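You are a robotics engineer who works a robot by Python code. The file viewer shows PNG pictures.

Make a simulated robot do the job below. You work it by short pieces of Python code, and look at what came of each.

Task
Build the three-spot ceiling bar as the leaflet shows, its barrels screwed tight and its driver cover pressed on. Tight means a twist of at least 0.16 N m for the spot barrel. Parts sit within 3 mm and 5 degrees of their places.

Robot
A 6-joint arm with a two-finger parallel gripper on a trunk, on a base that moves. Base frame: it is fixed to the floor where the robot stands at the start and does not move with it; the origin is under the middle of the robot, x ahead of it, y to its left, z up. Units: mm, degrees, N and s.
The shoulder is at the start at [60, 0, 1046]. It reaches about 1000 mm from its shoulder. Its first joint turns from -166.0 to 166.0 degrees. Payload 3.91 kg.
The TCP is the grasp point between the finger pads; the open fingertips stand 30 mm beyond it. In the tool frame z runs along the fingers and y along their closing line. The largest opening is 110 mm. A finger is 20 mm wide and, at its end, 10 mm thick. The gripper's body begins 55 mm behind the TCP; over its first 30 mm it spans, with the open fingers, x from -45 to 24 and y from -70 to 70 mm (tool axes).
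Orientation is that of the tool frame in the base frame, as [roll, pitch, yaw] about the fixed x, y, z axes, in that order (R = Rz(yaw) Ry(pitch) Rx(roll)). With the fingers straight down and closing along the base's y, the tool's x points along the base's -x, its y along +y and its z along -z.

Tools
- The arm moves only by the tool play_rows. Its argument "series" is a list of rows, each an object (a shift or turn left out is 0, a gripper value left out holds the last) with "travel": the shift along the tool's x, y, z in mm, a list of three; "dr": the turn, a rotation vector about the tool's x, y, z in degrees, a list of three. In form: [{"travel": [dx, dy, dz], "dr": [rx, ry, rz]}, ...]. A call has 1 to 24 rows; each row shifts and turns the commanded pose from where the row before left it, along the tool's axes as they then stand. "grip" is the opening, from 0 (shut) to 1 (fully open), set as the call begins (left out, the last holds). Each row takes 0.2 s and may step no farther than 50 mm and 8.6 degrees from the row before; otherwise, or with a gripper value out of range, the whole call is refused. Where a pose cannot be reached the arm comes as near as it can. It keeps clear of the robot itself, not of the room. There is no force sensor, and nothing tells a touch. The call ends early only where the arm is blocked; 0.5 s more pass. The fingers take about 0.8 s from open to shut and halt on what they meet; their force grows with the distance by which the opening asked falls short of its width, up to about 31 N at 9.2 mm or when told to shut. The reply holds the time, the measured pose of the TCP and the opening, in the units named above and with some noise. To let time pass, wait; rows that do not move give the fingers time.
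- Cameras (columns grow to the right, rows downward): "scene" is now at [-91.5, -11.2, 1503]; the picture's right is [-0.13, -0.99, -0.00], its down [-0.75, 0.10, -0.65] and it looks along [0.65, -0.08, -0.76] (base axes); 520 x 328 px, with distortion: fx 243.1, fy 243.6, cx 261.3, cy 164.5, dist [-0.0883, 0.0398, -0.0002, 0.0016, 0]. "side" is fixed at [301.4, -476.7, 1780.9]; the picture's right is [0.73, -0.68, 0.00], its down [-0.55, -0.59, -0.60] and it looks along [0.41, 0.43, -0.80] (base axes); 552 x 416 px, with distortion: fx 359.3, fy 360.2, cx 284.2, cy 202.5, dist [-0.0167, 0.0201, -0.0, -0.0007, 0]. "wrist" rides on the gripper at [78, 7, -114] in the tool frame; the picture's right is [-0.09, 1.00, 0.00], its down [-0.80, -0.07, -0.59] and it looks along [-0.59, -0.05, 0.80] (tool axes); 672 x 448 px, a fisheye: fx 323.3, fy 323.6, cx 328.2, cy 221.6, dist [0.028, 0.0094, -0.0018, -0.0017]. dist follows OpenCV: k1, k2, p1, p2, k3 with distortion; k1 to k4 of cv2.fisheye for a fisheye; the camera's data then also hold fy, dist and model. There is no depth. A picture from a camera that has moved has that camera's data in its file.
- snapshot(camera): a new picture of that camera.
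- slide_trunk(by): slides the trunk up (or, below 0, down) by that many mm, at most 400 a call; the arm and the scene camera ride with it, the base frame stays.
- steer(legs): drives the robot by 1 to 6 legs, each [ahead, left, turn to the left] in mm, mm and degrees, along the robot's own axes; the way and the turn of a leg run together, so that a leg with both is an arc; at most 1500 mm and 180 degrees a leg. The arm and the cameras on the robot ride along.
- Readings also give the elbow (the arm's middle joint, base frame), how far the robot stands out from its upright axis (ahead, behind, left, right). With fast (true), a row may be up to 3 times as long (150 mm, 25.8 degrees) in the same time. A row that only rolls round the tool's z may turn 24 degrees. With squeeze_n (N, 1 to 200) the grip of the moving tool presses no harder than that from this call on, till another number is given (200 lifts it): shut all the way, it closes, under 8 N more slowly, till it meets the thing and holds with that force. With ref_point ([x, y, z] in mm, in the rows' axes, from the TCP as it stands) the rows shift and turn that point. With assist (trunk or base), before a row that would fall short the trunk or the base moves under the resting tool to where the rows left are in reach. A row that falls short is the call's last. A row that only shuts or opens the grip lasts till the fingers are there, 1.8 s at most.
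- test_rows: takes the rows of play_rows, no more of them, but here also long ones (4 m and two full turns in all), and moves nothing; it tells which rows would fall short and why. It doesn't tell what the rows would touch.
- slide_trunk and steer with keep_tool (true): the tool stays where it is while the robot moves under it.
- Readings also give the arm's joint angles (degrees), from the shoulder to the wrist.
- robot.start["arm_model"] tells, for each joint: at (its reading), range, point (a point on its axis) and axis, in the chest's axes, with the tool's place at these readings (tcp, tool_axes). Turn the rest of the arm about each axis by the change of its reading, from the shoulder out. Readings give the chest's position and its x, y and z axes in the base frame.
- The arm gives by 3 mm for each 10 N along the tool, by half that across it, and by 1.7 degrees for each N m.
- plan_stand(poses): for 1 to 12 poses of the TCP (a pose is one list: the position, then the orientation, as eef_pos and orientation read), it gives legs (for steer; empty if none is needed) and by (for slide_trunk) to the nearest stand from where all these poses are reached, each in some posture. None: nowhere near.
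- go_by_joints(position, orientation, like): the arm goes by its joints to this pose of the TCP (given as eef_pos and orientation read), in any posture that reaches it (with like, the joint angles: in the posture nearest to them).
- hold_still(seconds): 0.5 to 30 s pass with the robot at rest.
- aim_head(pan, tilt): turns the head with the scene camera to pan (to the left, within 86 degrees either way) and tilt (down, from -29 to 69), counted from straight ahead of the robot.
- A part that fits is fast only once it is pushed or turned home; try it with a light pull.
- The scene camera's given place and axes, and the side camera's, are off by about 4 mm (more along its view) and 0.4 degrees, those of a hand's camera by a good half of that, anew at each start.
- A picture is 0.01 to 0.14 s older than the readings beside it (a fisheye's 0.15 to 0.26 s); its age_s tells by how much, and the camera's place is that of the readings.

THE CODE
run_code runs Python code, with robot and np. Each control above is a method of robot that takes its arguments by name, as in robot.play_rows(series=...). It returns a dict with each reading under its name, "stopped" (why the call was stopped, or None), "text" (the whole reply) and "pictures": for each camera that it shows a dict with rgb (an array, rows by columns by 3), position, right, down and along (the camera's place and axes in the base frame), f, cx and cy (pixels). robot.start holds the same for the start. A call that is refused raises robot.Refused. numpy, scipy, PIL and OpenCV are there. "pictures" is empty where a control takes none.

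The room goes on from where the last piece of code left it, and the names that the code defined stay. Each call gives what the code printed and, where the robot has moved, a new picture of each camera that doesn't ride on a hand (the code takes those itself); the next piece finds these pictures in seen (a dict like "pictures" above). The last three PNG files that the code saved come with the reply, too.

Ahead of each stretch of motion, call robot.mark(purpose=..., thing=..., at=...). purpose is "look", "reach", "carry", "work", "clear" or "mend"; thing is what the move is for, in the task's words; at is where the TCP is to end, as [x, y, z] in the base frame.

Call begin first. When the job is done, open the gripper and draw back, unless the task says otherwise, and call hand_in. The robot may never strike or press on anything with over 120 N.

Request:
begin()

```text
The code runs in /workdir/runs/start0.
clock: 0.0
eef_pos: [372.2, -322.1, 1150.9]
orientation: [-180.0, 0.1, 180.0]
gripper_width: 110.0
joint angles: [37.5, 19.6, 0.0, 80.4, 0.0, 80.0, -37.5]
elbow: [137.4, -59.0, 1467.2]
trunk travel left (down, up): [-461.0, 79.0]
robot x, y, heading: [2.3, 0.6, -0.1]
stands out: [462.0, 280.0, 280.0, 393.0]
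chest position: [1.4, 0.1, 1045.2]
chest axes: [[1.0, 0.0, -0.0005], [0.0, 1.0, 0.0009], [0.0005, -0.0009, 1.0]]
head pan, tilt: [-7.2, 49.3]
at 0 s; pictures: scene, side
```

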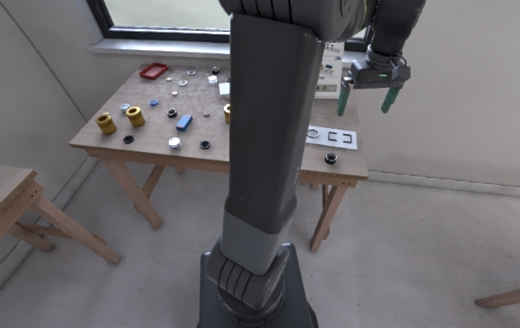

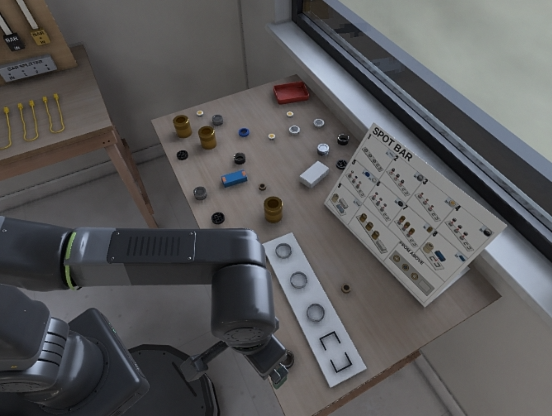

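```python
from PIL import Image
import cv2, json
print(robot.start.keys())
for k,v in robot.start.items():
    if k!='pictures': print(k, v)
for n,p in robot.start['pictures'].items():
    print(n, {k:v for k,v in p.items() if k!='rgb'})
def save(p,name,crop=None,s=3):
    im=p['rgb'] if isinstance(p,dict) else p
    if crop: im=im[crop[1]:crop[3],crop[0]:crop[2]]
    im=cv2.resize(np.ascontiguousarray(im),None,fx=s,fy=s,interpolation=cv2.INTER_CUBIC)
    Image.fromarray(im).save(name)
r=robot.snapshot(camera='wrist')
print(r['text'])
w0=r['pictures']['wrist']
print({k:v for k,v in w0.items() if k!='rgb'})
save(w0,'w0.png',s=2)
save(robot.start['pictures']['side'],'side0.png',(140,60,520,400),4)
save(robot.start['pictures']['scene'],'scene0.png',(60,30,390,190),4)
```

```text
dict_keys(['stopped', 'text', 'clock', 'eef_pos', 'orientation', 'gripper_width', 'joint angles', 'elbow', 'trunk travel left (down, up)', 'robot x, y, heading', 'stands out', 'chest position', 'chest axes', 'head pan, tilt', 'pictures', 'arm_model'])
stopped None
text clock: 0.0
eef_pos: [372.2, -322.1, 1150.9]
orientation: [-180.0, 0.1, 180.0]
gripper_width: 110.0
joint angles: [37.5, 19.6, 0.0, 80.4, 0.0, 80.0, -37.5]
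elbow: [137.4, -59.0, 1467.2]
trunk travel left (down, up): [-461.0, 79.0]
robot x, y, heading: [2.3, 0.6, -0.1]
stands out: [462.0, 280.0, 280.0, 393.0]
chest position: [1.4, 0.1, 1045.2]
chest axes: [[1.0, 0.0, -0.0005], [0.0, 1.0, 0.0009], [0.0005, -0.0009, 1.0]]
head pan, tilt: [-7.2, 49.3]
clock 0.0
eef_pos [372.2, -322.1, 1150.9]
orientation [-180.0, 0.1, 180.0]
gripper_width 110.0
joint angles [37.5, 19.6, 0.0, 80.4, 0.0, 80.0, -37.5]
elbow [137.4, -59.0, 1467.2]
trunk travel left (down, up) [-461.0, 79.0]
robot x, y, heading [2.3, 0.6, -0.1]
stands out [462.0, 280.0, 280.0, 393.0]
chest position [1.4, 0.1, 1045.2]
chest axes [[1.0, 0.0, -0.0005], [0.0, 1.0, 0.0009], [0.0005, -0.0009, 1.0]]
head pan, tilt [-7.2, 49.3]
arm_model {'at': [37.53, 19.62, 0.0, 80.4, 0.0, 79.98, -37.52], 'range': [[-164.0, 164.0], [-84.0, 118.0], [0.0, 0.0], [2.0, 152.0], [-164.0, 164.0], [-115.0, 115.0], [-172.0, 172.0]], 'point': [[59.6, 0.7, -179.9], [59.5, 0.9, 0.1], [93.8, -25.4, 121.7], [136.5, -58.0, 422.0], [219.6, -121.9, 352.8], [371.2, -320.4, 310.5], [371.2, -320.4, 240.5]], 'axis': [[0.0005, -0.0009, -1.0], [0.6091, 0.7931, -0.0004], [0.0, 0.0, 0.0], [0.6091, 0.7931, -0.0004], [0.781, -0.6, -0.1732], [0.6091, 0.7931, -0.0004], [0.0004, -0.0008, -1.0]], 'slides': [False, False, False, False, False, False, False], 'tcp': [371.2, -320.6, 105.5], 'tool_axes': [[-1.0, 0.0, -0.0004], [0.0, 1.0, -0.0008], [0.0004, -0.0008, -1.0]]}
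scene {'position': array([ -91.5,  -11.2, 1503. ]), 'right': array([-1.253e-01, -9.921e-01, -8.000e-04]), 'down': array([-0.7524,  0.0955, -0.6518]), 'along': array([ 0.6467, -0.0811, -0.7584]), 'f': 243.1, 'cx': 261.3, 'cy': 164.5, 'fy': 243.6, 'dist': array([-0.0883,  0.0398, -0.0002,  0.0016,  0.    ]), 'model': 'radial', 'age_s': 0.1}
wrist {'position': array([ 295.1, -315.9, 1265. ]), 'right': array([ 0.0883,  0.9961, -0.    ]), 'down': array([ 0.8015, -0.071 ,  0.5938]), 'along': array([ 0.5914, -0.0524, -0.8047]), 'f': 323.3, 'cx': 328.2, 'cy': 221.6, 'fy': 323.6, 'dist': array([ 0.028 ,  0.0094, -0.0018, -0.0017]), 'model': 'fisheye', 'age_s': 0.222}
side {'position': array([ 301.4, -476.7, 1780.9]), 'right': array([ 0.7292, -0.6842,  0.    ]), 'down': array([-0.5495, -0.5857, -0.5958]), 'along': array([ 0.4077,  0.4345, -0.8031]), 'f': 359.3, 'cx': 284.2, 'cy': 202.5, 'fy': 360.2, 'dist': array([-0.0167,  0.0201, -0.    , -0.0007,  0.    ]), 'model': 'radial', 'age_s': 0.091}
taken
{'position': array([ 295.1, -315.9, 1265. ]), 'right': array([ 0.0883,  0.9961, -0.    ]), 'down': array([ 0.8015, -0.071 ,  0.5938]), 'along': array([ 0.5914, -0.0524, -0.8047]), 'f': 323.3, 'cx': 328.2, 'cy': 221.6, 'fy': 323.6, 'dist': array([ 0.028 ,  0.0094, -0.0018, -0.0017]), 'model': 'fisheye', 'age_s': 0.222}
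at 0 s; pictures: w0.png, side0.png, scene0.png
```

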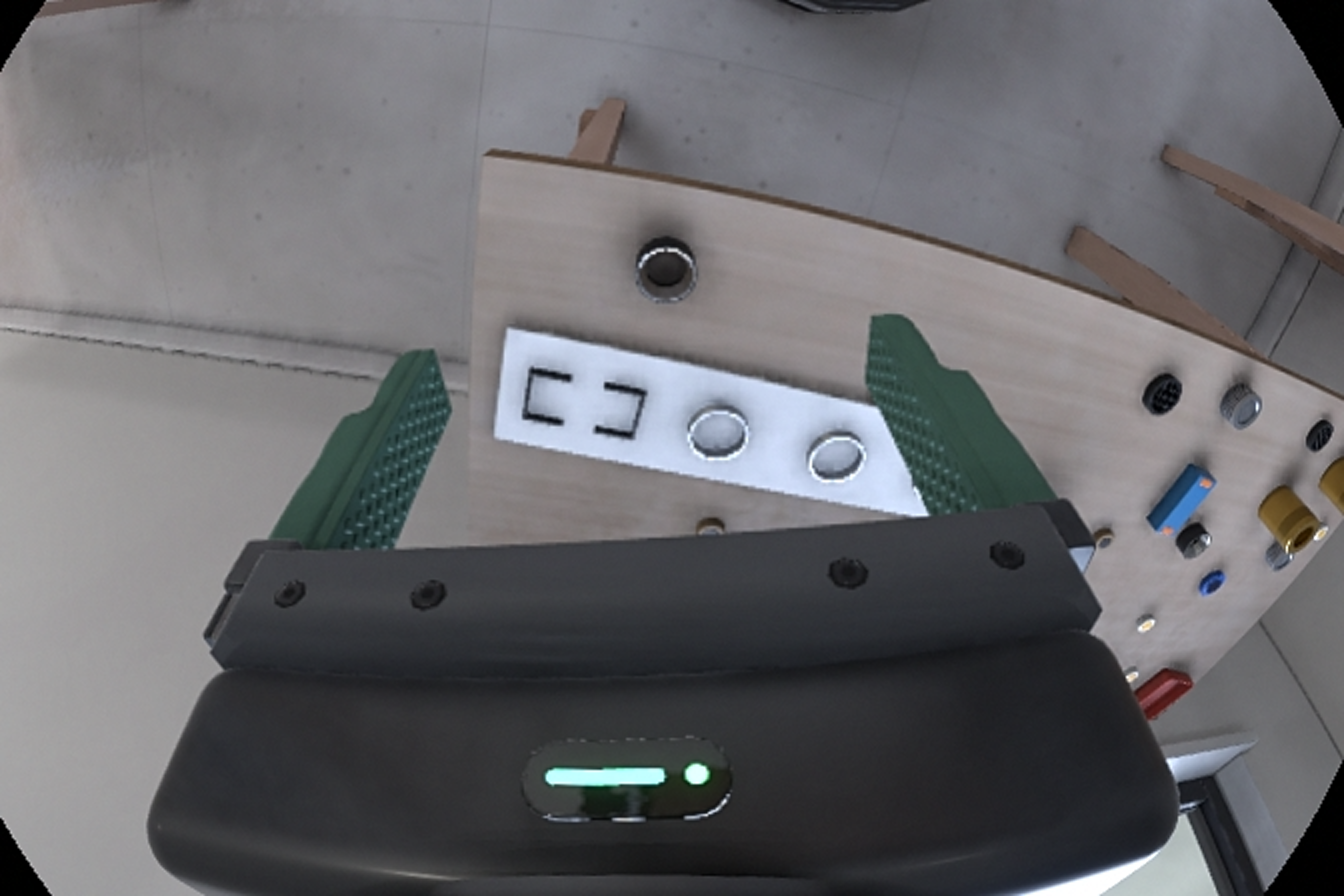

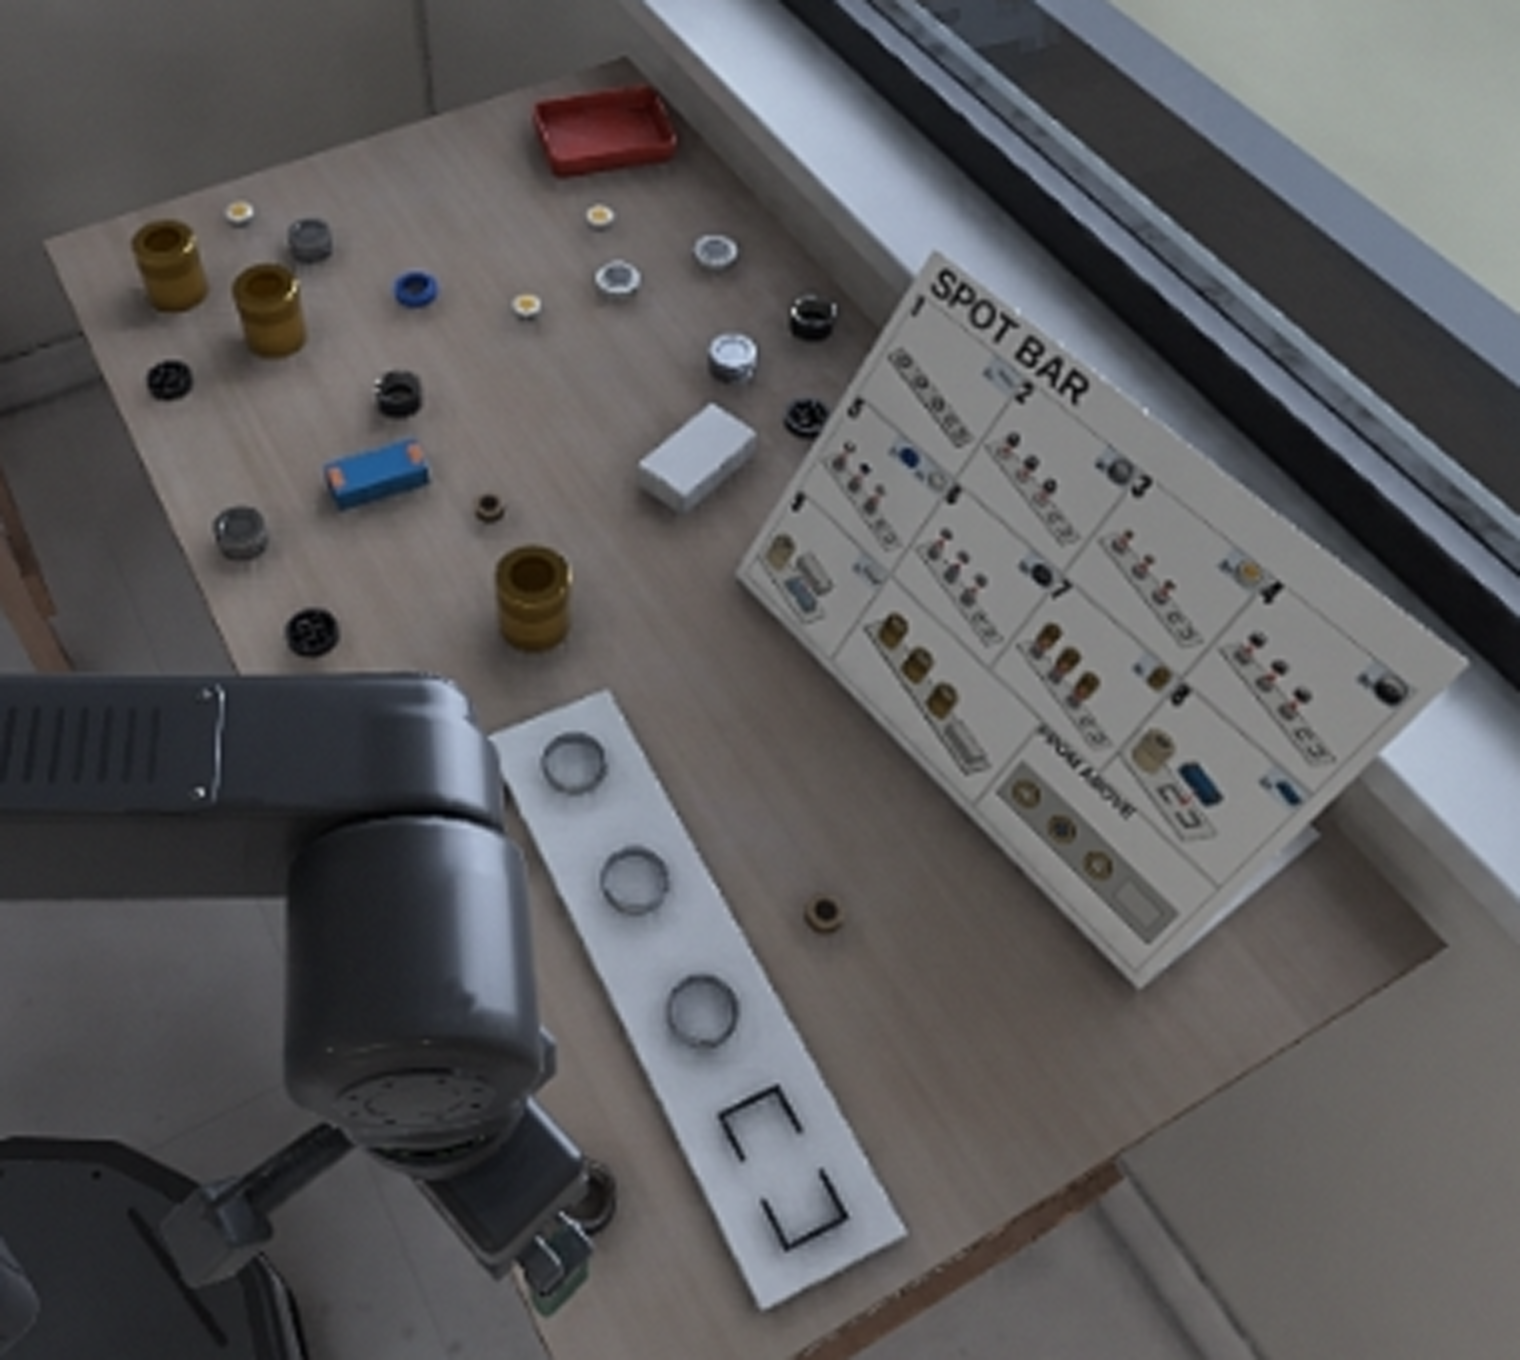

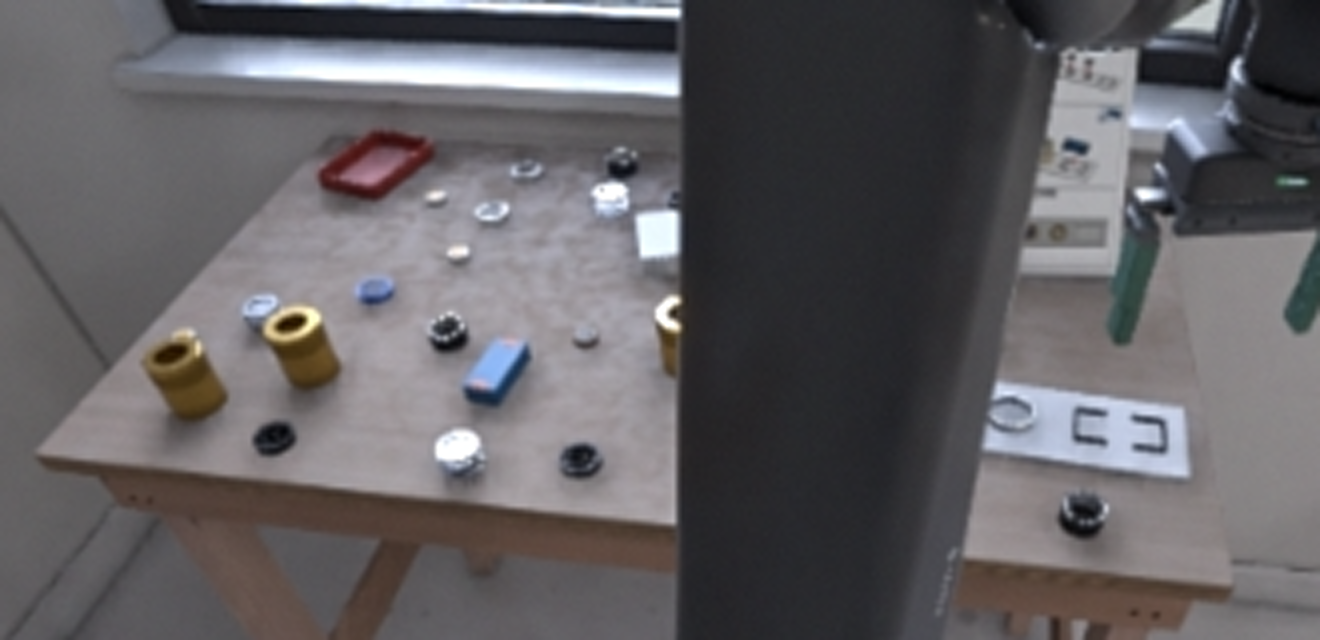

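```python
from scipy.spatial.transform import Rotation as Rot
def cam_R(p): return np.array([p['right'],p['down'],p['along']])
def Kmat(p): return np.array([[p['f'],0,p['cx']],[0,p.get('fy',p['f']),p['cy']],[0,0,1.]])
def project(p,P):
    P=np.atleast_2d(np.array(P,float))
    c=(P-p['position'])@cam_R(p).T
    d=np.array(p['dist'],float)
    if p['model']=='fisheye':
        r=np.hypot(c[:,0],c[:,1]); th=np.arctan2(r,c[:,2])
        td=th*(1+d[0]*th**2+d[1]*th**4+d[2]*th**6+d[3]*th**8)
        s=td/np.maximum(r,1e-9)
        x=c[:,0]*s;y=c[:,1]*s
    else:
        a=c[:,0]/c[:,2];b=c[:,1]/c[:,2];r2=a*a+b*b
        k=1+d[0]*r2+d[1]*r2**2+d[4]*r2**3
        x=a*k+2*d[2]*a*b+d[3]*(r2+2*a*a); y=b*k+d[2]*(r2+2*b*b)+2*d[3]*a*b
    return np.stack([p['f']*x+p['cx'],p['fy']*y+p['cy']],1)
def ray(p,uv):
    uv=np.atleast_2d(np.array(uv,float)); d=np.array(p['dist'],float)
    if p['model']=='fisheye':
        x=(uv[:,0]-p['cx'])/p['f'];y=(uv[:,1]-p['cy'])/p['fy'];td=np.hypot(x,y);th=td.copy()
        for _ in range(20): th=td/(1+d[0]*th**2+d[1]*th**4+d[2]*th**6+d[3]*th**8)
        s=np.sin(th)/np.maximum(td,1e-9)
        c=np.stack([x*s,y*s,np.cos(th)],1)
    else:
        n=cv2.undistortPoints(uv.reshape(-1,1,2),Kmat(p),d).reshape(-1,2)
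        c=np.c_[n,np.ones(len(n))]; c/=np.linalg.norm(c,axis=1)[:,None]
    return c@cam_R(p)
def onz(p,uv,z):
    r=ray(p,uv); t=(z-p['position'][2])/r[:,2]
    return p['position']+r*t[:,None]
def tri(obs):
    A=np.zeros((3,3));b=np.zeros(3)
    for p,uv in obs:
        r=ray(p,uv)[0];M=np.eye(3)-np.outer(r,r);A+=M;b+=M@p['position']
    X=np.linalg.solve(A,b)
    return X,[np.round(project(p,X)[0]-uv,1) for p,uv in obs]
def avg(cam,n=8):
    ps=[robot.snapshot(camera=cam)['pictures'][cam] for _ in range(n)]
    q=dict(ps[-1]); q['rgb']=np.mean([p['rgb'].astype(float) for p in ps],0).round().astype(np.uint8)
    for k in ['position','right','down','along']: q[k]=np.mean([p[k] for p in ps],0)
    return q
side0=avg('side',8); scene0=avg('scene',8); w0=avg('wrist',4)
src=np.float32([[140+933/4,60+250/4],[140+1468/4,60+660/4],[140+1138/4,60+990/4],[140+736/4,60+575/4]])-0.375
H=cv2.getPerspectiveTransform(src,np.float32([[0,0],[1400,0],[1400,1000],[0,1000]]))
im=cv2.warpPerspective(side0['rgb'],H,(1400,1000),flags=cv2.INTER_LANCZOS4)
im=np.clip(im*1.6,0,255).astype(np.uint8)
Image.fromarray(im).save('leaf.png')
def S(u,v): return (140+u/4-.375,60+v/4-.375)
def C(u,v): return (60+u/4-.375,30+v/4-.375)
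def W(u,v): return (u/2-.25,v/2-.25)
print(tri([(side0,S(47,241)),(scene0,C(38,455))]))
print(tri([(side0,S(762,1309)),(scene0,C(1190,476)),(w0,W(507,328))]))
print(tri([(side0,S(907,1234)),(scene0,C(1187,407)),(w0,W(495,437))]))
print(tri([(scene0,C(1232,586)),(w0,W(485,154))]))
print(tri([(side0,S(312,632)),(scene0,C(580,458)),(w0,W(1162,394))]))
print(tri([(side0,S(1138,990)),(scene0,C(1114,276))]))
print(robot.snapshot(camera='side')['clock'] if 'clock' in robot.snapshot(camera='side') else '')
```

```text
(array([668.64626927, 668.28208044, 854.13184656]), [array([-0.1, -0.1]), array([0.2, 0. ])])
(array([ 480.85107607, -438.17683294,  867.8668771 ]), [array([-0.5,  0. ]), array([-0.3,  0.3]), array([-1.2,  1.3])])
(array([ 572.25000306, -469.86941104,  867.86895997]), [array([-0.7,  0.2]), array([-0.7,  0.3]), array([-2.1,  1.6])])
(array([ 359.07758415, -429.70687151,  861.34076944]), [array([-0.3, -0. ]), array([-0.6, -0.2])])
(array([579.69458756, 118.67728537, 860.54386605]), [array([0.5, 0. ]), array([0.3, 0.7]), array([1.3, 1. ])])
(array([ 801.84399889, -479.26096578,  864.67608298]), [array([-0.1, -0.5]), array([0.2, 0.1])])
at 0 s; pictures: leaf.png
```

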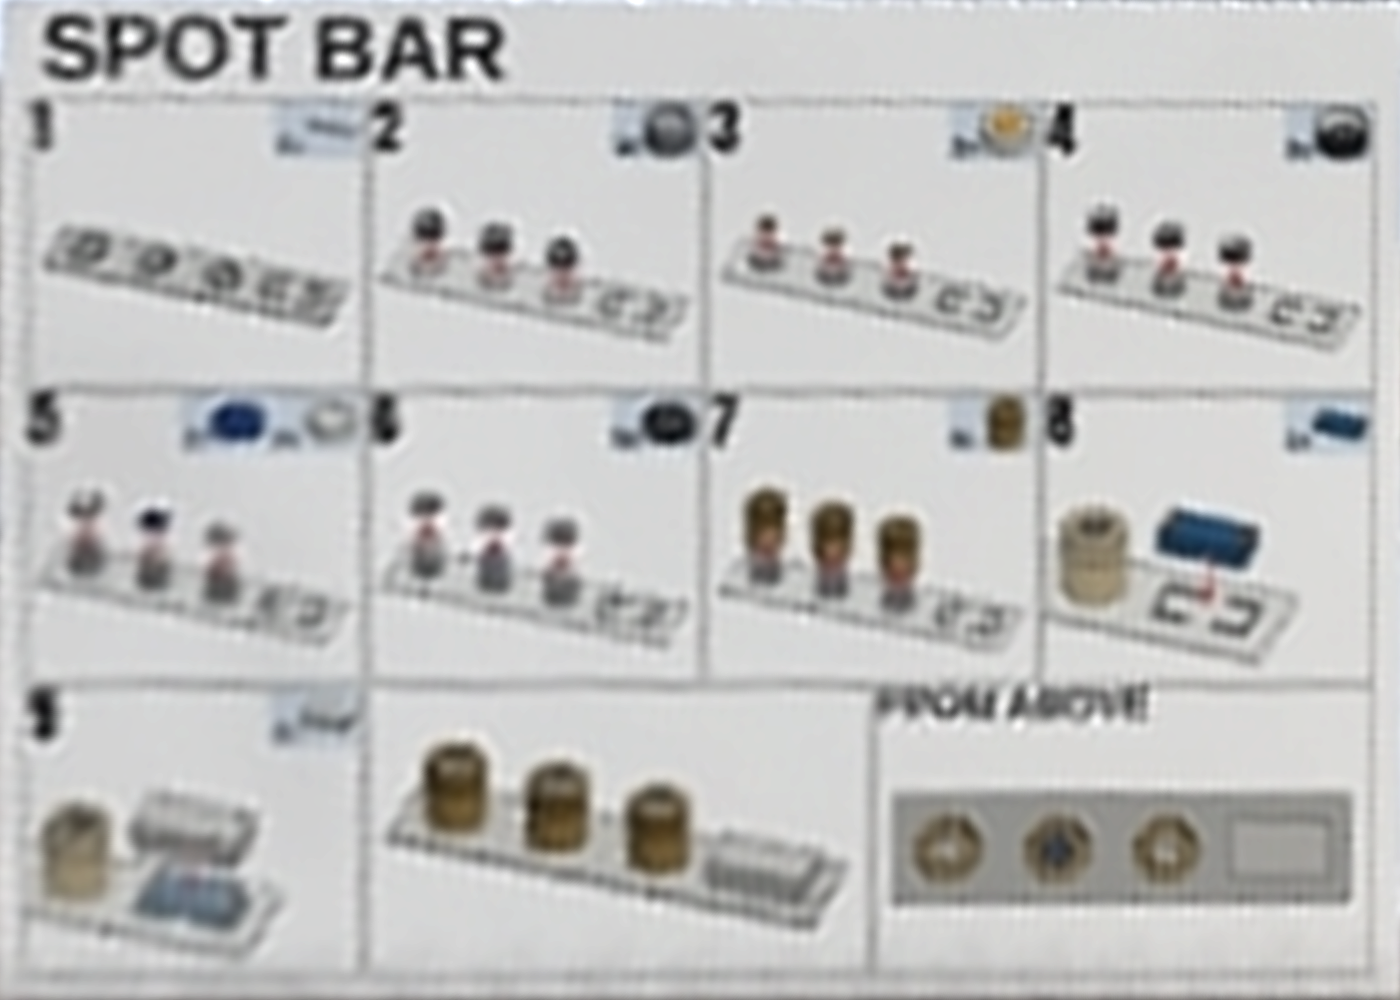

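```python
def ortho(p,z,x0,x1,y0,y1,res=1.0,grid=50,gain=1.0):
    # picture: up = +x, left = +y
    xs=np.arange(x1,x0,-res); ys=np.arange(y1,y0,-res)
    X,Y=np.meshgrid(xs,ys,indexing='ij')
    uv=project(p,np.c_[X.ravel(),Y.ravel(),np.full(X.size,z)]).astype(np.float32)
    im=cv2.remap(p['rgb'],uv[:,0].reshape(X.shape),uv[:,1].reshape(X.shape),cv2.INTER_CUBIC)
    im=np.clip(im.astype(float)*gain,0,255).astype(np.uint8)
    if grid:
        for x in np.arange(np.ceil(x0/grid)*grid,x1,grid):
            r=int((x1-x)/res); cv2.line(im,(0,r),(12,r),(255,255,0),1); cv2.putText(im,str(int(x)),(14,r+4),0,0.4,(255,255,0),1)
        for y in np.arange(np.ceil(y0/grid)*grid,y1,grid):
            c=int((y1-y)/res); cv2.line(im,(c,0),(c,12),(255,255,0),1); cv2.putText(im,str(int(y)),(c-12,24),0,0.4,(255,255,0),1)
    return im
Image.fromarray(ortho(side0,860,330,1280,-620,720,0.9,50,1.4)).save('o1.png')
Image.fromarray(ortho(scene0,860,330,1280,-620,720,0.9,50)).save('o2.png')
parts0={'barrelA':((165,240),(171,354)),'barrelB':((266,283),(293,323)),'louvA':((169,378),(274,436)),'louvB':((312,630),(580,457)),
'hsA':((309,233),(260,305)),'hsB':((240,524),(459,446)),'hsC':((733,350),(609,193)),'blue':((415,286),(375,288)),'ledB':((527,303),(457,252)),'ledC':((599,214),(436,196)),
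'lensA':((618,276),(491,210)),'lensB':((716,249),(526,169)),'refA':((398,384),(446,325)),'refB':((813,309),(622,157)),'driver':((376,464),(496,363)),'grom':((489,504),(585,333))}
for k,(a,b) in parts0.items():
    X,e=tri([(side0,S(*a)),(scene0,C(*b))]); print(k,X.round(1),e)
```

```text
barrelA [721.9 517.7 919.9] [array([-0.3, -0.6]), array([0.5, 0.3])]
barrelB [752.8 404.  922.5] [array([-0.1, -0.2]), array([0.2, 0.1])]
louvA [647.9 420.4 866.7] [array([-0.1, -0.3]), array([0.3, 0.1])]
louvB [578.3 118.2 866.6] [array([-0.1, -0.2]), array([0.2, 0.1])]
hsA [843.5 473.4 885.5] [array([-0.3, -0.7]), array([0.6, 0.4])]
hsB [593.1 229.4 881.5] [array([-0., -0.]), array([ 0.1, -0. ])]
hsC [1021.6   93.1  884.9] [array([-0.1, -0.5]), array([0.3, 0.2])]
blue [877.2 358.1 872.9] [array([-0.1, -0.4]), array([0.3, 0.2])]
ledB [939.4 272.8 870.8] [array([-0.2, -0.5]), array([0.3, 0.3])]
ledC [1071.   314.9  873.3] [array([-0.1, -0.3]), array([0.2, 0.2])]
lensA [1023.8  240.2  873.3] [array([-0.2, -0.6]), array([0.4, 0.3])]
lensB [1116.5  203.1  874.9] [array([-0.2, -0.7]), array([0.4, 0.3])]
refA [782.4 263.8 881.8] [array([-0.1, -0.3]), array([0.2, 0.1])]
refB [1110.9   78.1  885.5] [array([-0.1, -0.3]), array([0.2, 0.1])]
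driver [712.  205.2 881. ] [array([-0.1, -0.1]), array([0.1, 0. ])]
grom [757.1 116.1 873.4] [array([-0.2, -0.6]), array([0.4, 0.3])]
at 0 s; pictures: o1.png, o2.png
```

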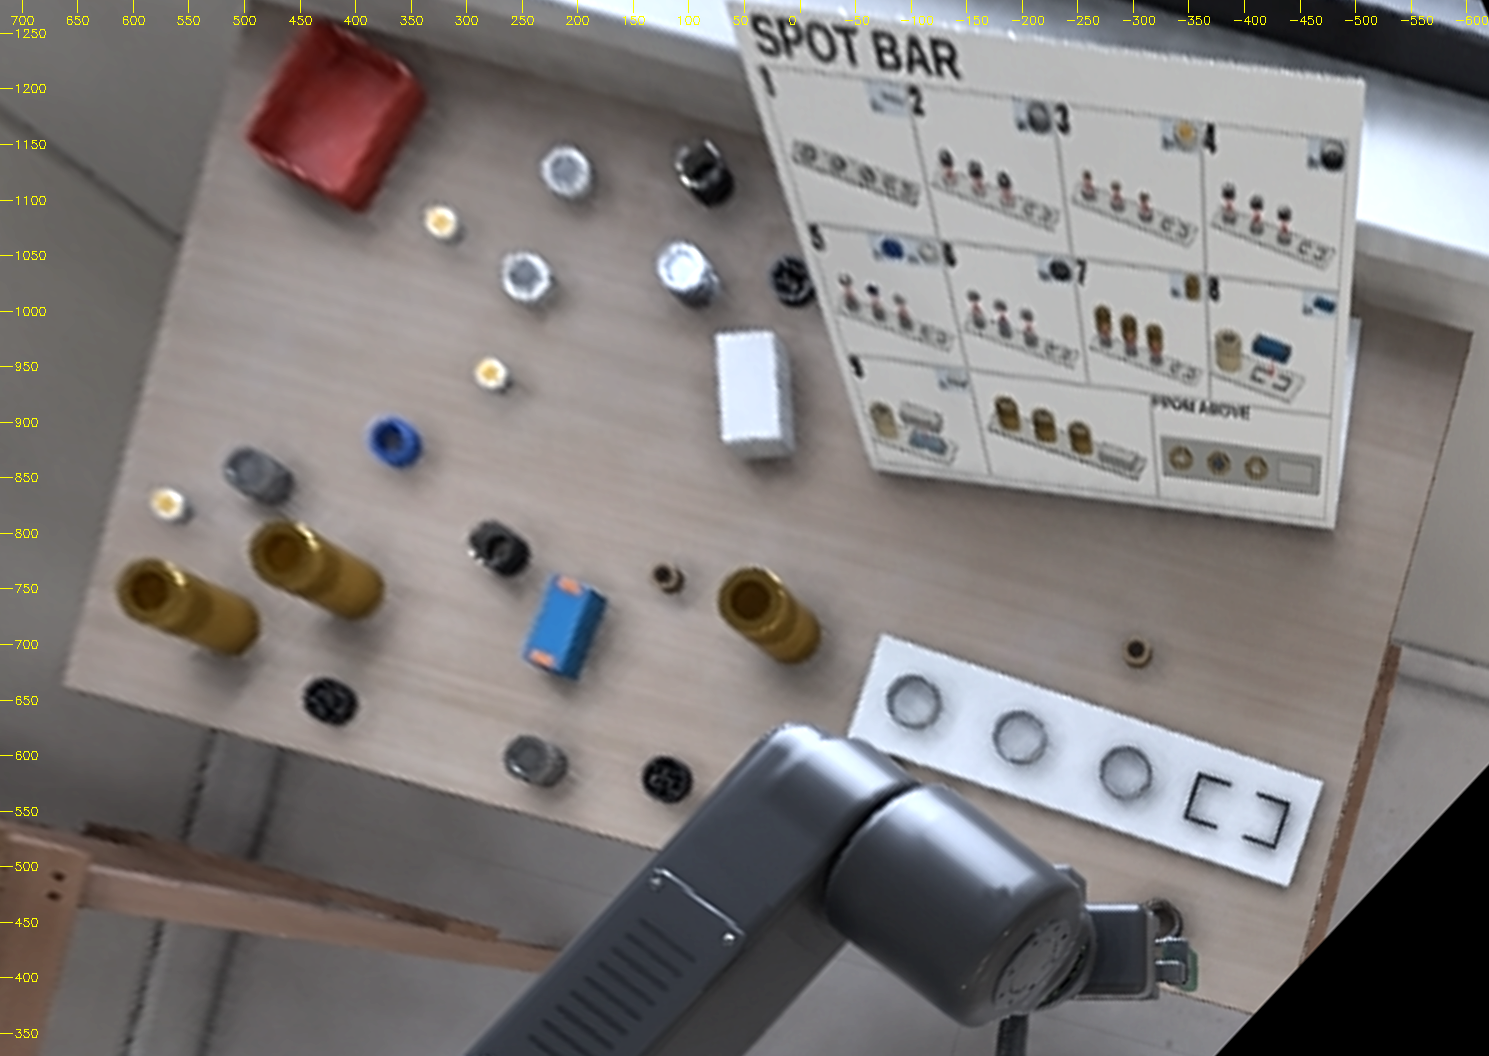

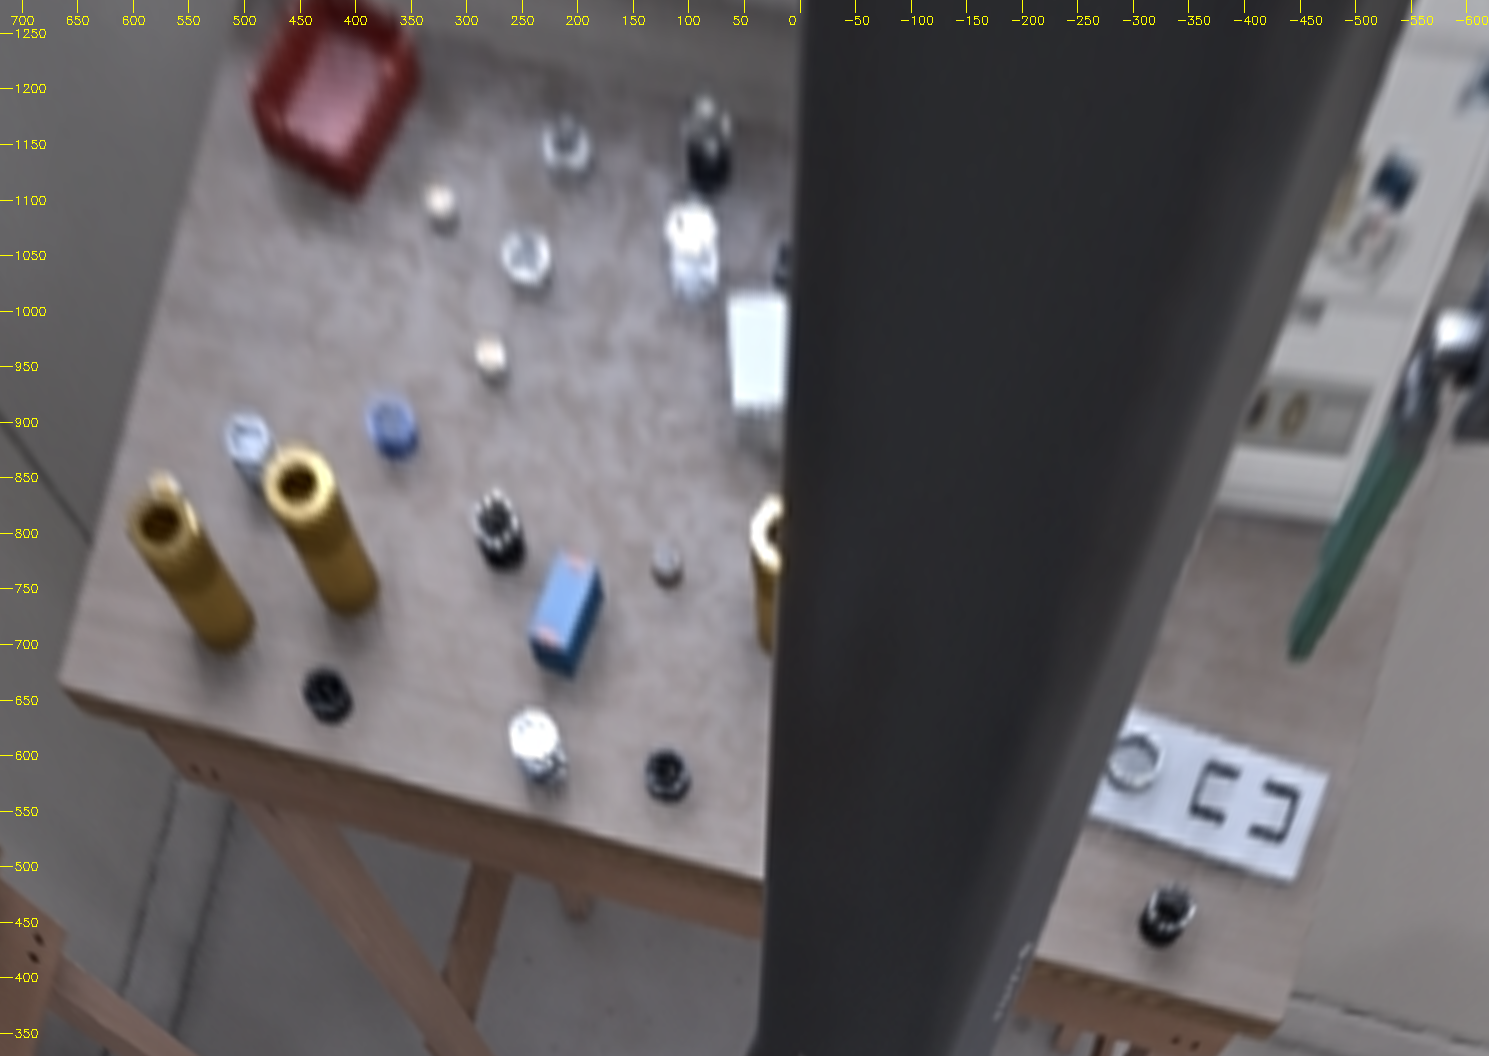

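```python
P0={'barrelA':(722,515),'barrelB':(753,402),'barrelC':(712,8),'louvA':(648,420),'louvB':(578,118),'louvC':(1022,2),'hsA':(843,473),'hsB':(593,229),'hsC':(1022,93),
'blue':(877,358),'ledA':(822,560),'ledB':(939,273),'ledC':(1071,315),'lensA':(1024,240),'lensB':(1116,203),'refA':(782,264),'refB':(1111,78),'refC':(443,-325),'driver':(712,205),'cover':(918,33),
's1':(643,-102),'s2':(612,-197),'s3':(581,-292),'sd':(548,-392)}
poses=[[*P0[k],895,180,0,180] for k in ['lensB','refB','ledC','ledA','barrelA','refC','sd','louvB','hsB']]+[[*P0['lensB'],960,180,0,180],[*P0['refB'],960,180,0,180]]
r=robot.plan_stand(poses=poses); print(r['text'] if isinstance(r,dict) and 'text' in r else r)
am=robot.start['arm_model']
def fk(q):
    T=np.eye(4); pts=[]
    for i in range(7):
        a=np.array(am['axis'][i],float); p=np.array(am['point'][i],float)
        pts.append((T@np.r_[p,1])[:3])
        if np.linalg.norm(a)<.5: continue
        R=Rot.from_rotvec(a/np.linalg.norm(a)*np.radians(q[i]-am['at'][i])).as_matrix()
        M=np.eye(4);M[:3,:3]=R;M[:3,3]=p-R@p;T=T@M
    return (T@np.r_[am['tcp'],1])[:3],T[:3,:3]@np.array(am['tool_axes']).T,np.array(pts)
for e in [2,5,10,15,20,30,60,120,152]:
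    q=list(am['at']);q[3]=e;t,R,pts=fk(q);print(e,np.linalg.norm(pts[5]-pts[1]).round(1))
save(side0,'a.png',(0,200,330,416),4)
save(scene0,'b.png',(150,150,370,328),5)
```

```text
legs: [[450.0, 150.0, 0.0], [0.0, 0.0, -15.0]]
by: -200.0
2 790.9
5 787.6
10 781.1
15 773.0
20 763.6
30 740.4
60 638.5
120 321.1
152 133.1
at 0 s; pictures: scene, side, a.png, b.png
```

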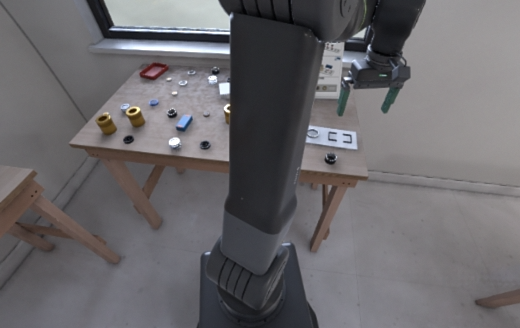

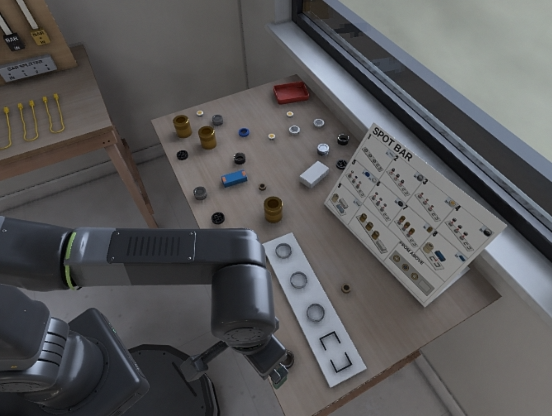

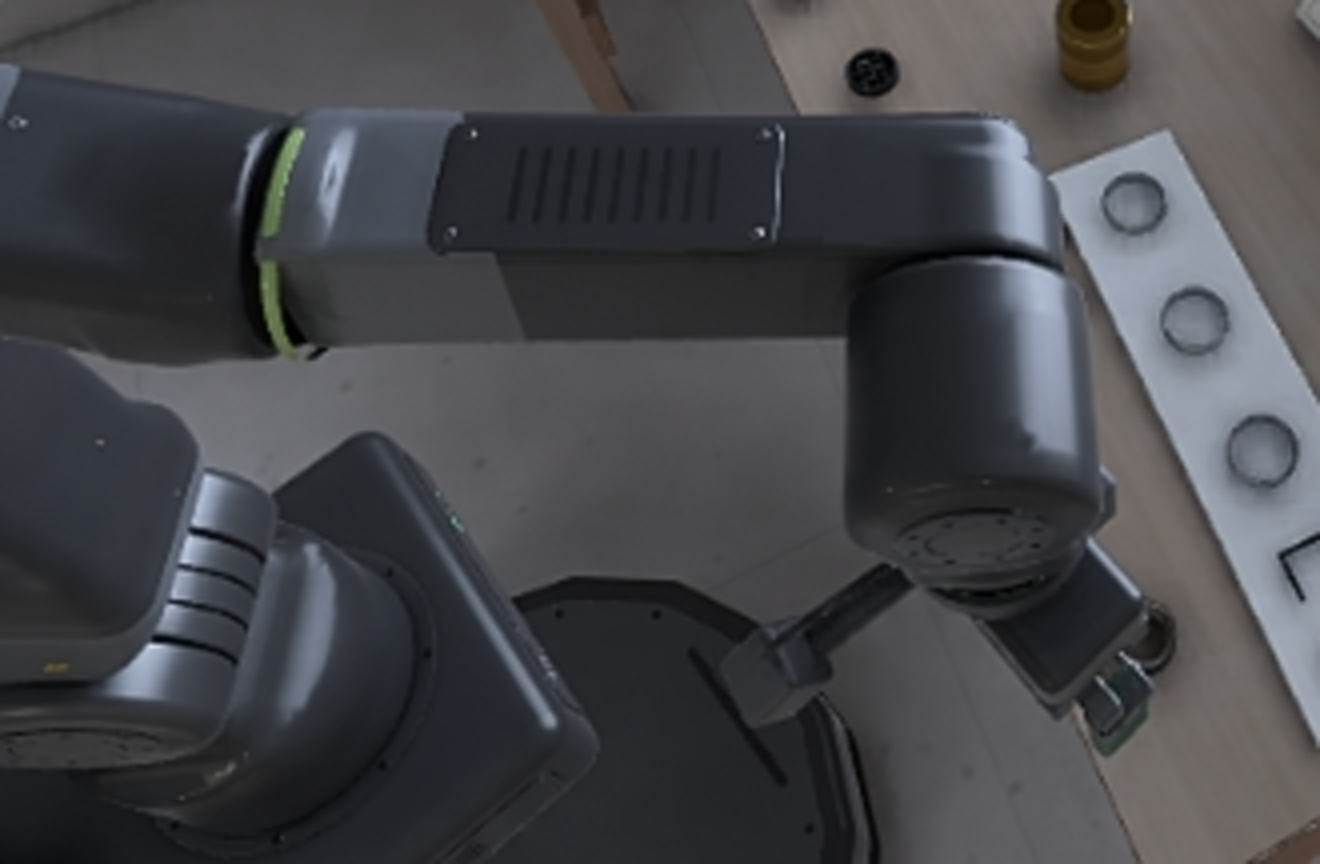

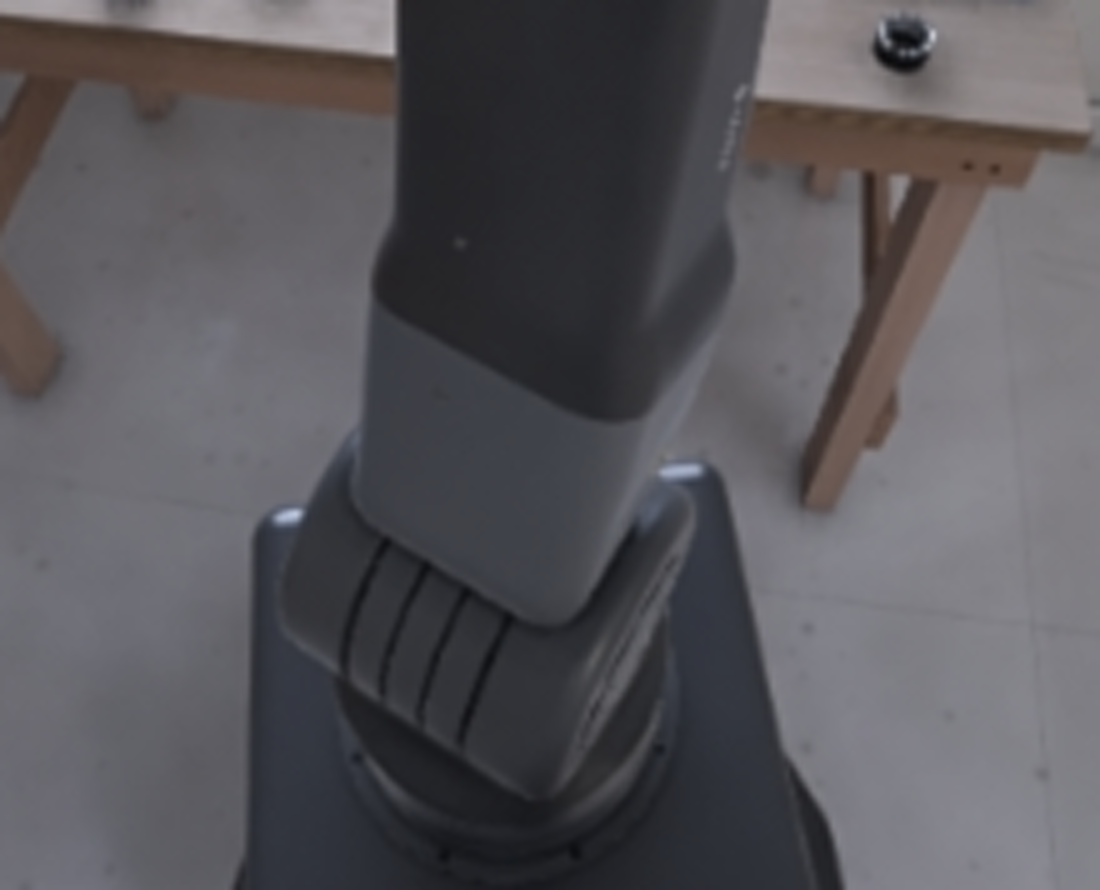

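```python
def B(u,v): return (150+u/5-.4,150+v/5-.4)
def A(u,v): return (u/4-.375,200+v/4-.375)
print(tri([(scene0,B(285,510)),(side0,A(372,437))]))
print(tri([(scene0,B(690,462)),(side0,A(590,735))]))
print('legs',onz(scene0,[B(820,508),B(40,392),B(880,443)],0))
print('legs',onz(w0,[W(612,100),W(1078,230),W(1168,150)],0))
print('base',onz(side0,[A(575,577),A(680,582),A(830,690),A(878,860)],250))
print('leaflet', onz(side0,[S(736,575),S(1138,990)],862))
# leaflet plane by PnP (rectangle, unknown size) 
from scipy.optimize import least_squares
bl,br=onz(side0,[S(736,575),S(1138,990)],864)
u=(br-bl)/np.linalg.norm(br-bl); n=np.array([-u[1],u[0],0]); 
if n[0]<0:n=-n
def res(x):
    v=n*x[0]+np.array([0,0,x[1]])
    return (project(side0,[bl+v,br+v])-np.array([S(933,250),S(1468,660)])).ravel()
s=least_squares(res,[150,250]);print(s.x,s.fun,np.linalg.norm(br-bl),bl,br)
leaf=np.array([bl+n*s.x[0]+[0,0,s.x[1]],br+n*s.x[0]+[0,0,s.x[1]],br,bl]);print(leaf)
save(w0,'a.png',(520,160,672,380),6)
```

```text
(array([165.7844673 , 104.99589975, 869.47306695]), [array([-0.4, -0.4]), array([-0.1,  0.6])])
(array([ 177.36050158, -125.75620636,  827.80818477]), [array([1.6, 1.2]), array([ 0.4, -2.6])])
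legs [[ 434.50085822 -408.61244473    0.        ]
 [ 716.36536829  597.63636933    0.        ]
 [ 508.43756371 -508.92437047    0.        ]]
legs [[ 424.78314832 -411.45176632    0.        ]
 [ 713.10412917  599.52258251    0.        ]
 [ 506.11714722  824.6161726     0.        ]]
base [[ 161.27091322  220.80820886  250.        ]
 [ 237.45957827  142.67188376  250.        ]
 [ 289.40634796  -46.17658874  250.        ]
 [ 236.14134689 -194.92591237  250.        ]]
leaflet [[ 856.94696464  -67.85194528  862.        ]
 [ 802.4693607  -480.15597179  862.        ]]
[145.58509776 260.92777349] [ 0.29919886 -0.59096739  0.11176264  0.85926132] 414.9823227913261 [855.73780811 -68.74180937 864.        ] [ 801.37877552 -480.14844982  864.        ]
[[1000.06847639  -87.81217608 1124.92777349]
 [ 945.70944379 -499.21881653 1124.92777349]
 [ 801.37877552 -480.14844982  864.        ]
 [ 855.73780811  -68.74180937  864.        ]]
at 0 s; pictures: a.png
```

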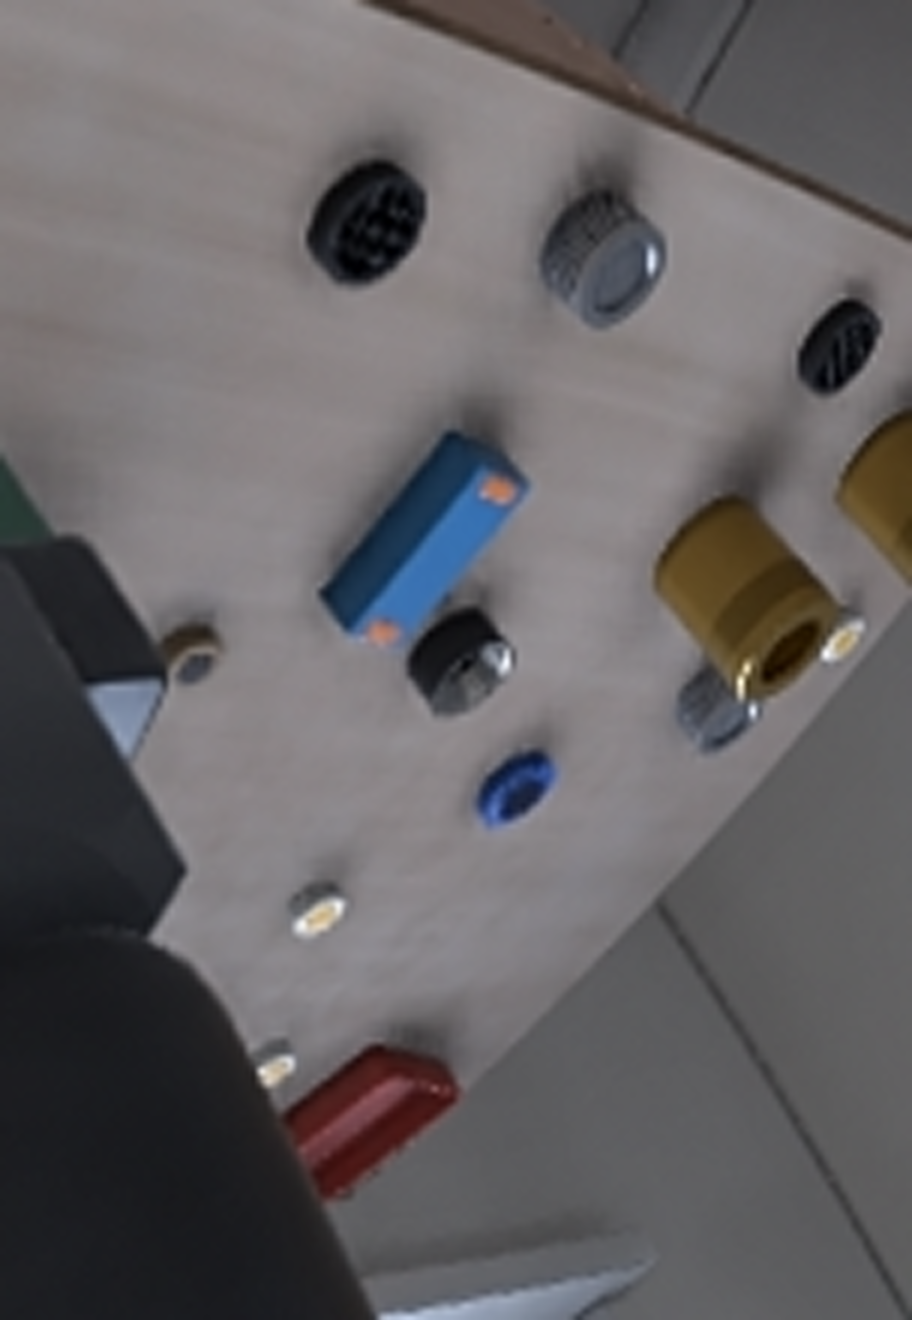

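```python
def show(r): print(r['text'].split('\nelbow')[0].replace('\n',' | '), '| stopped:',r.get('stopped'))
robot.mark(purpose='reach',thing='spot bar and its parts on the table',at=[593,-190,1151])
r=robot.steer(legs=[[286,262,-15.7]])
print(r['text'])
w1=avg('wrist',4); save(w1,'w1.png',s=2)
for i in range(5):
    q=robot.snapshot(camera='wrist'); print(q['pictures']['wrist']['position'],q['pictures']['wrist']['along'],list(q.keys()))
```

```text
clock: 2.8
eef_pos: [588.6, -195.7, 1150.0]
orientation: [180.0, 0.0, 163.8]
gripper_width: 110.0
joint angles: [37.5, 19.7, 0.0, 80.3, 0.0, 80.1, -37.5]
elbow: [434.6, 124.6, 1467.3]
trunk travel left (down, up): [-461.0, 79.0]
robot x, y, heading: [319.6, 216.6, -16.6]
stands out: [462.0, 280.0, 280.0, 393.0]
chest position: [322.7, 218.1, 1045.0]
chest axes: [[0.9603, -0.2791, -0.0005], [0.2791, 0.9603, 0.0008], [0.0003, -0.0009, 1.0]]
head pan, tilt: [-7.2, 49.3]
[ 515.7 -166.  1264.9] [ 0.5528 -0.2145 -0.8052] ['stopped', 'text', 'taken', 'pictures']
[ 515.7 -166.  1264.9] [ 0.5528 -0.2145 -0.8052] ['stopped', 'text', 'taken', 'pictures']
[ 515.7 -166.  1264.9] [ 0.5528 -0.2145 -0.8052] ['stopped', 'text', 'taken', 'pictures']
[ 515.7 -166.  1264.9] [ 0.5528 -0.2145 -0.8052] ['stopped', 'text', 'taken', 'pictures']
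[ 515.7 -166.  1264.9] [ 0.5528 -0.2145 -0.8052] ['stopped', 'text', 'taken', 'pictures']
at 3 s; pictures: scene, side, w1.png
```

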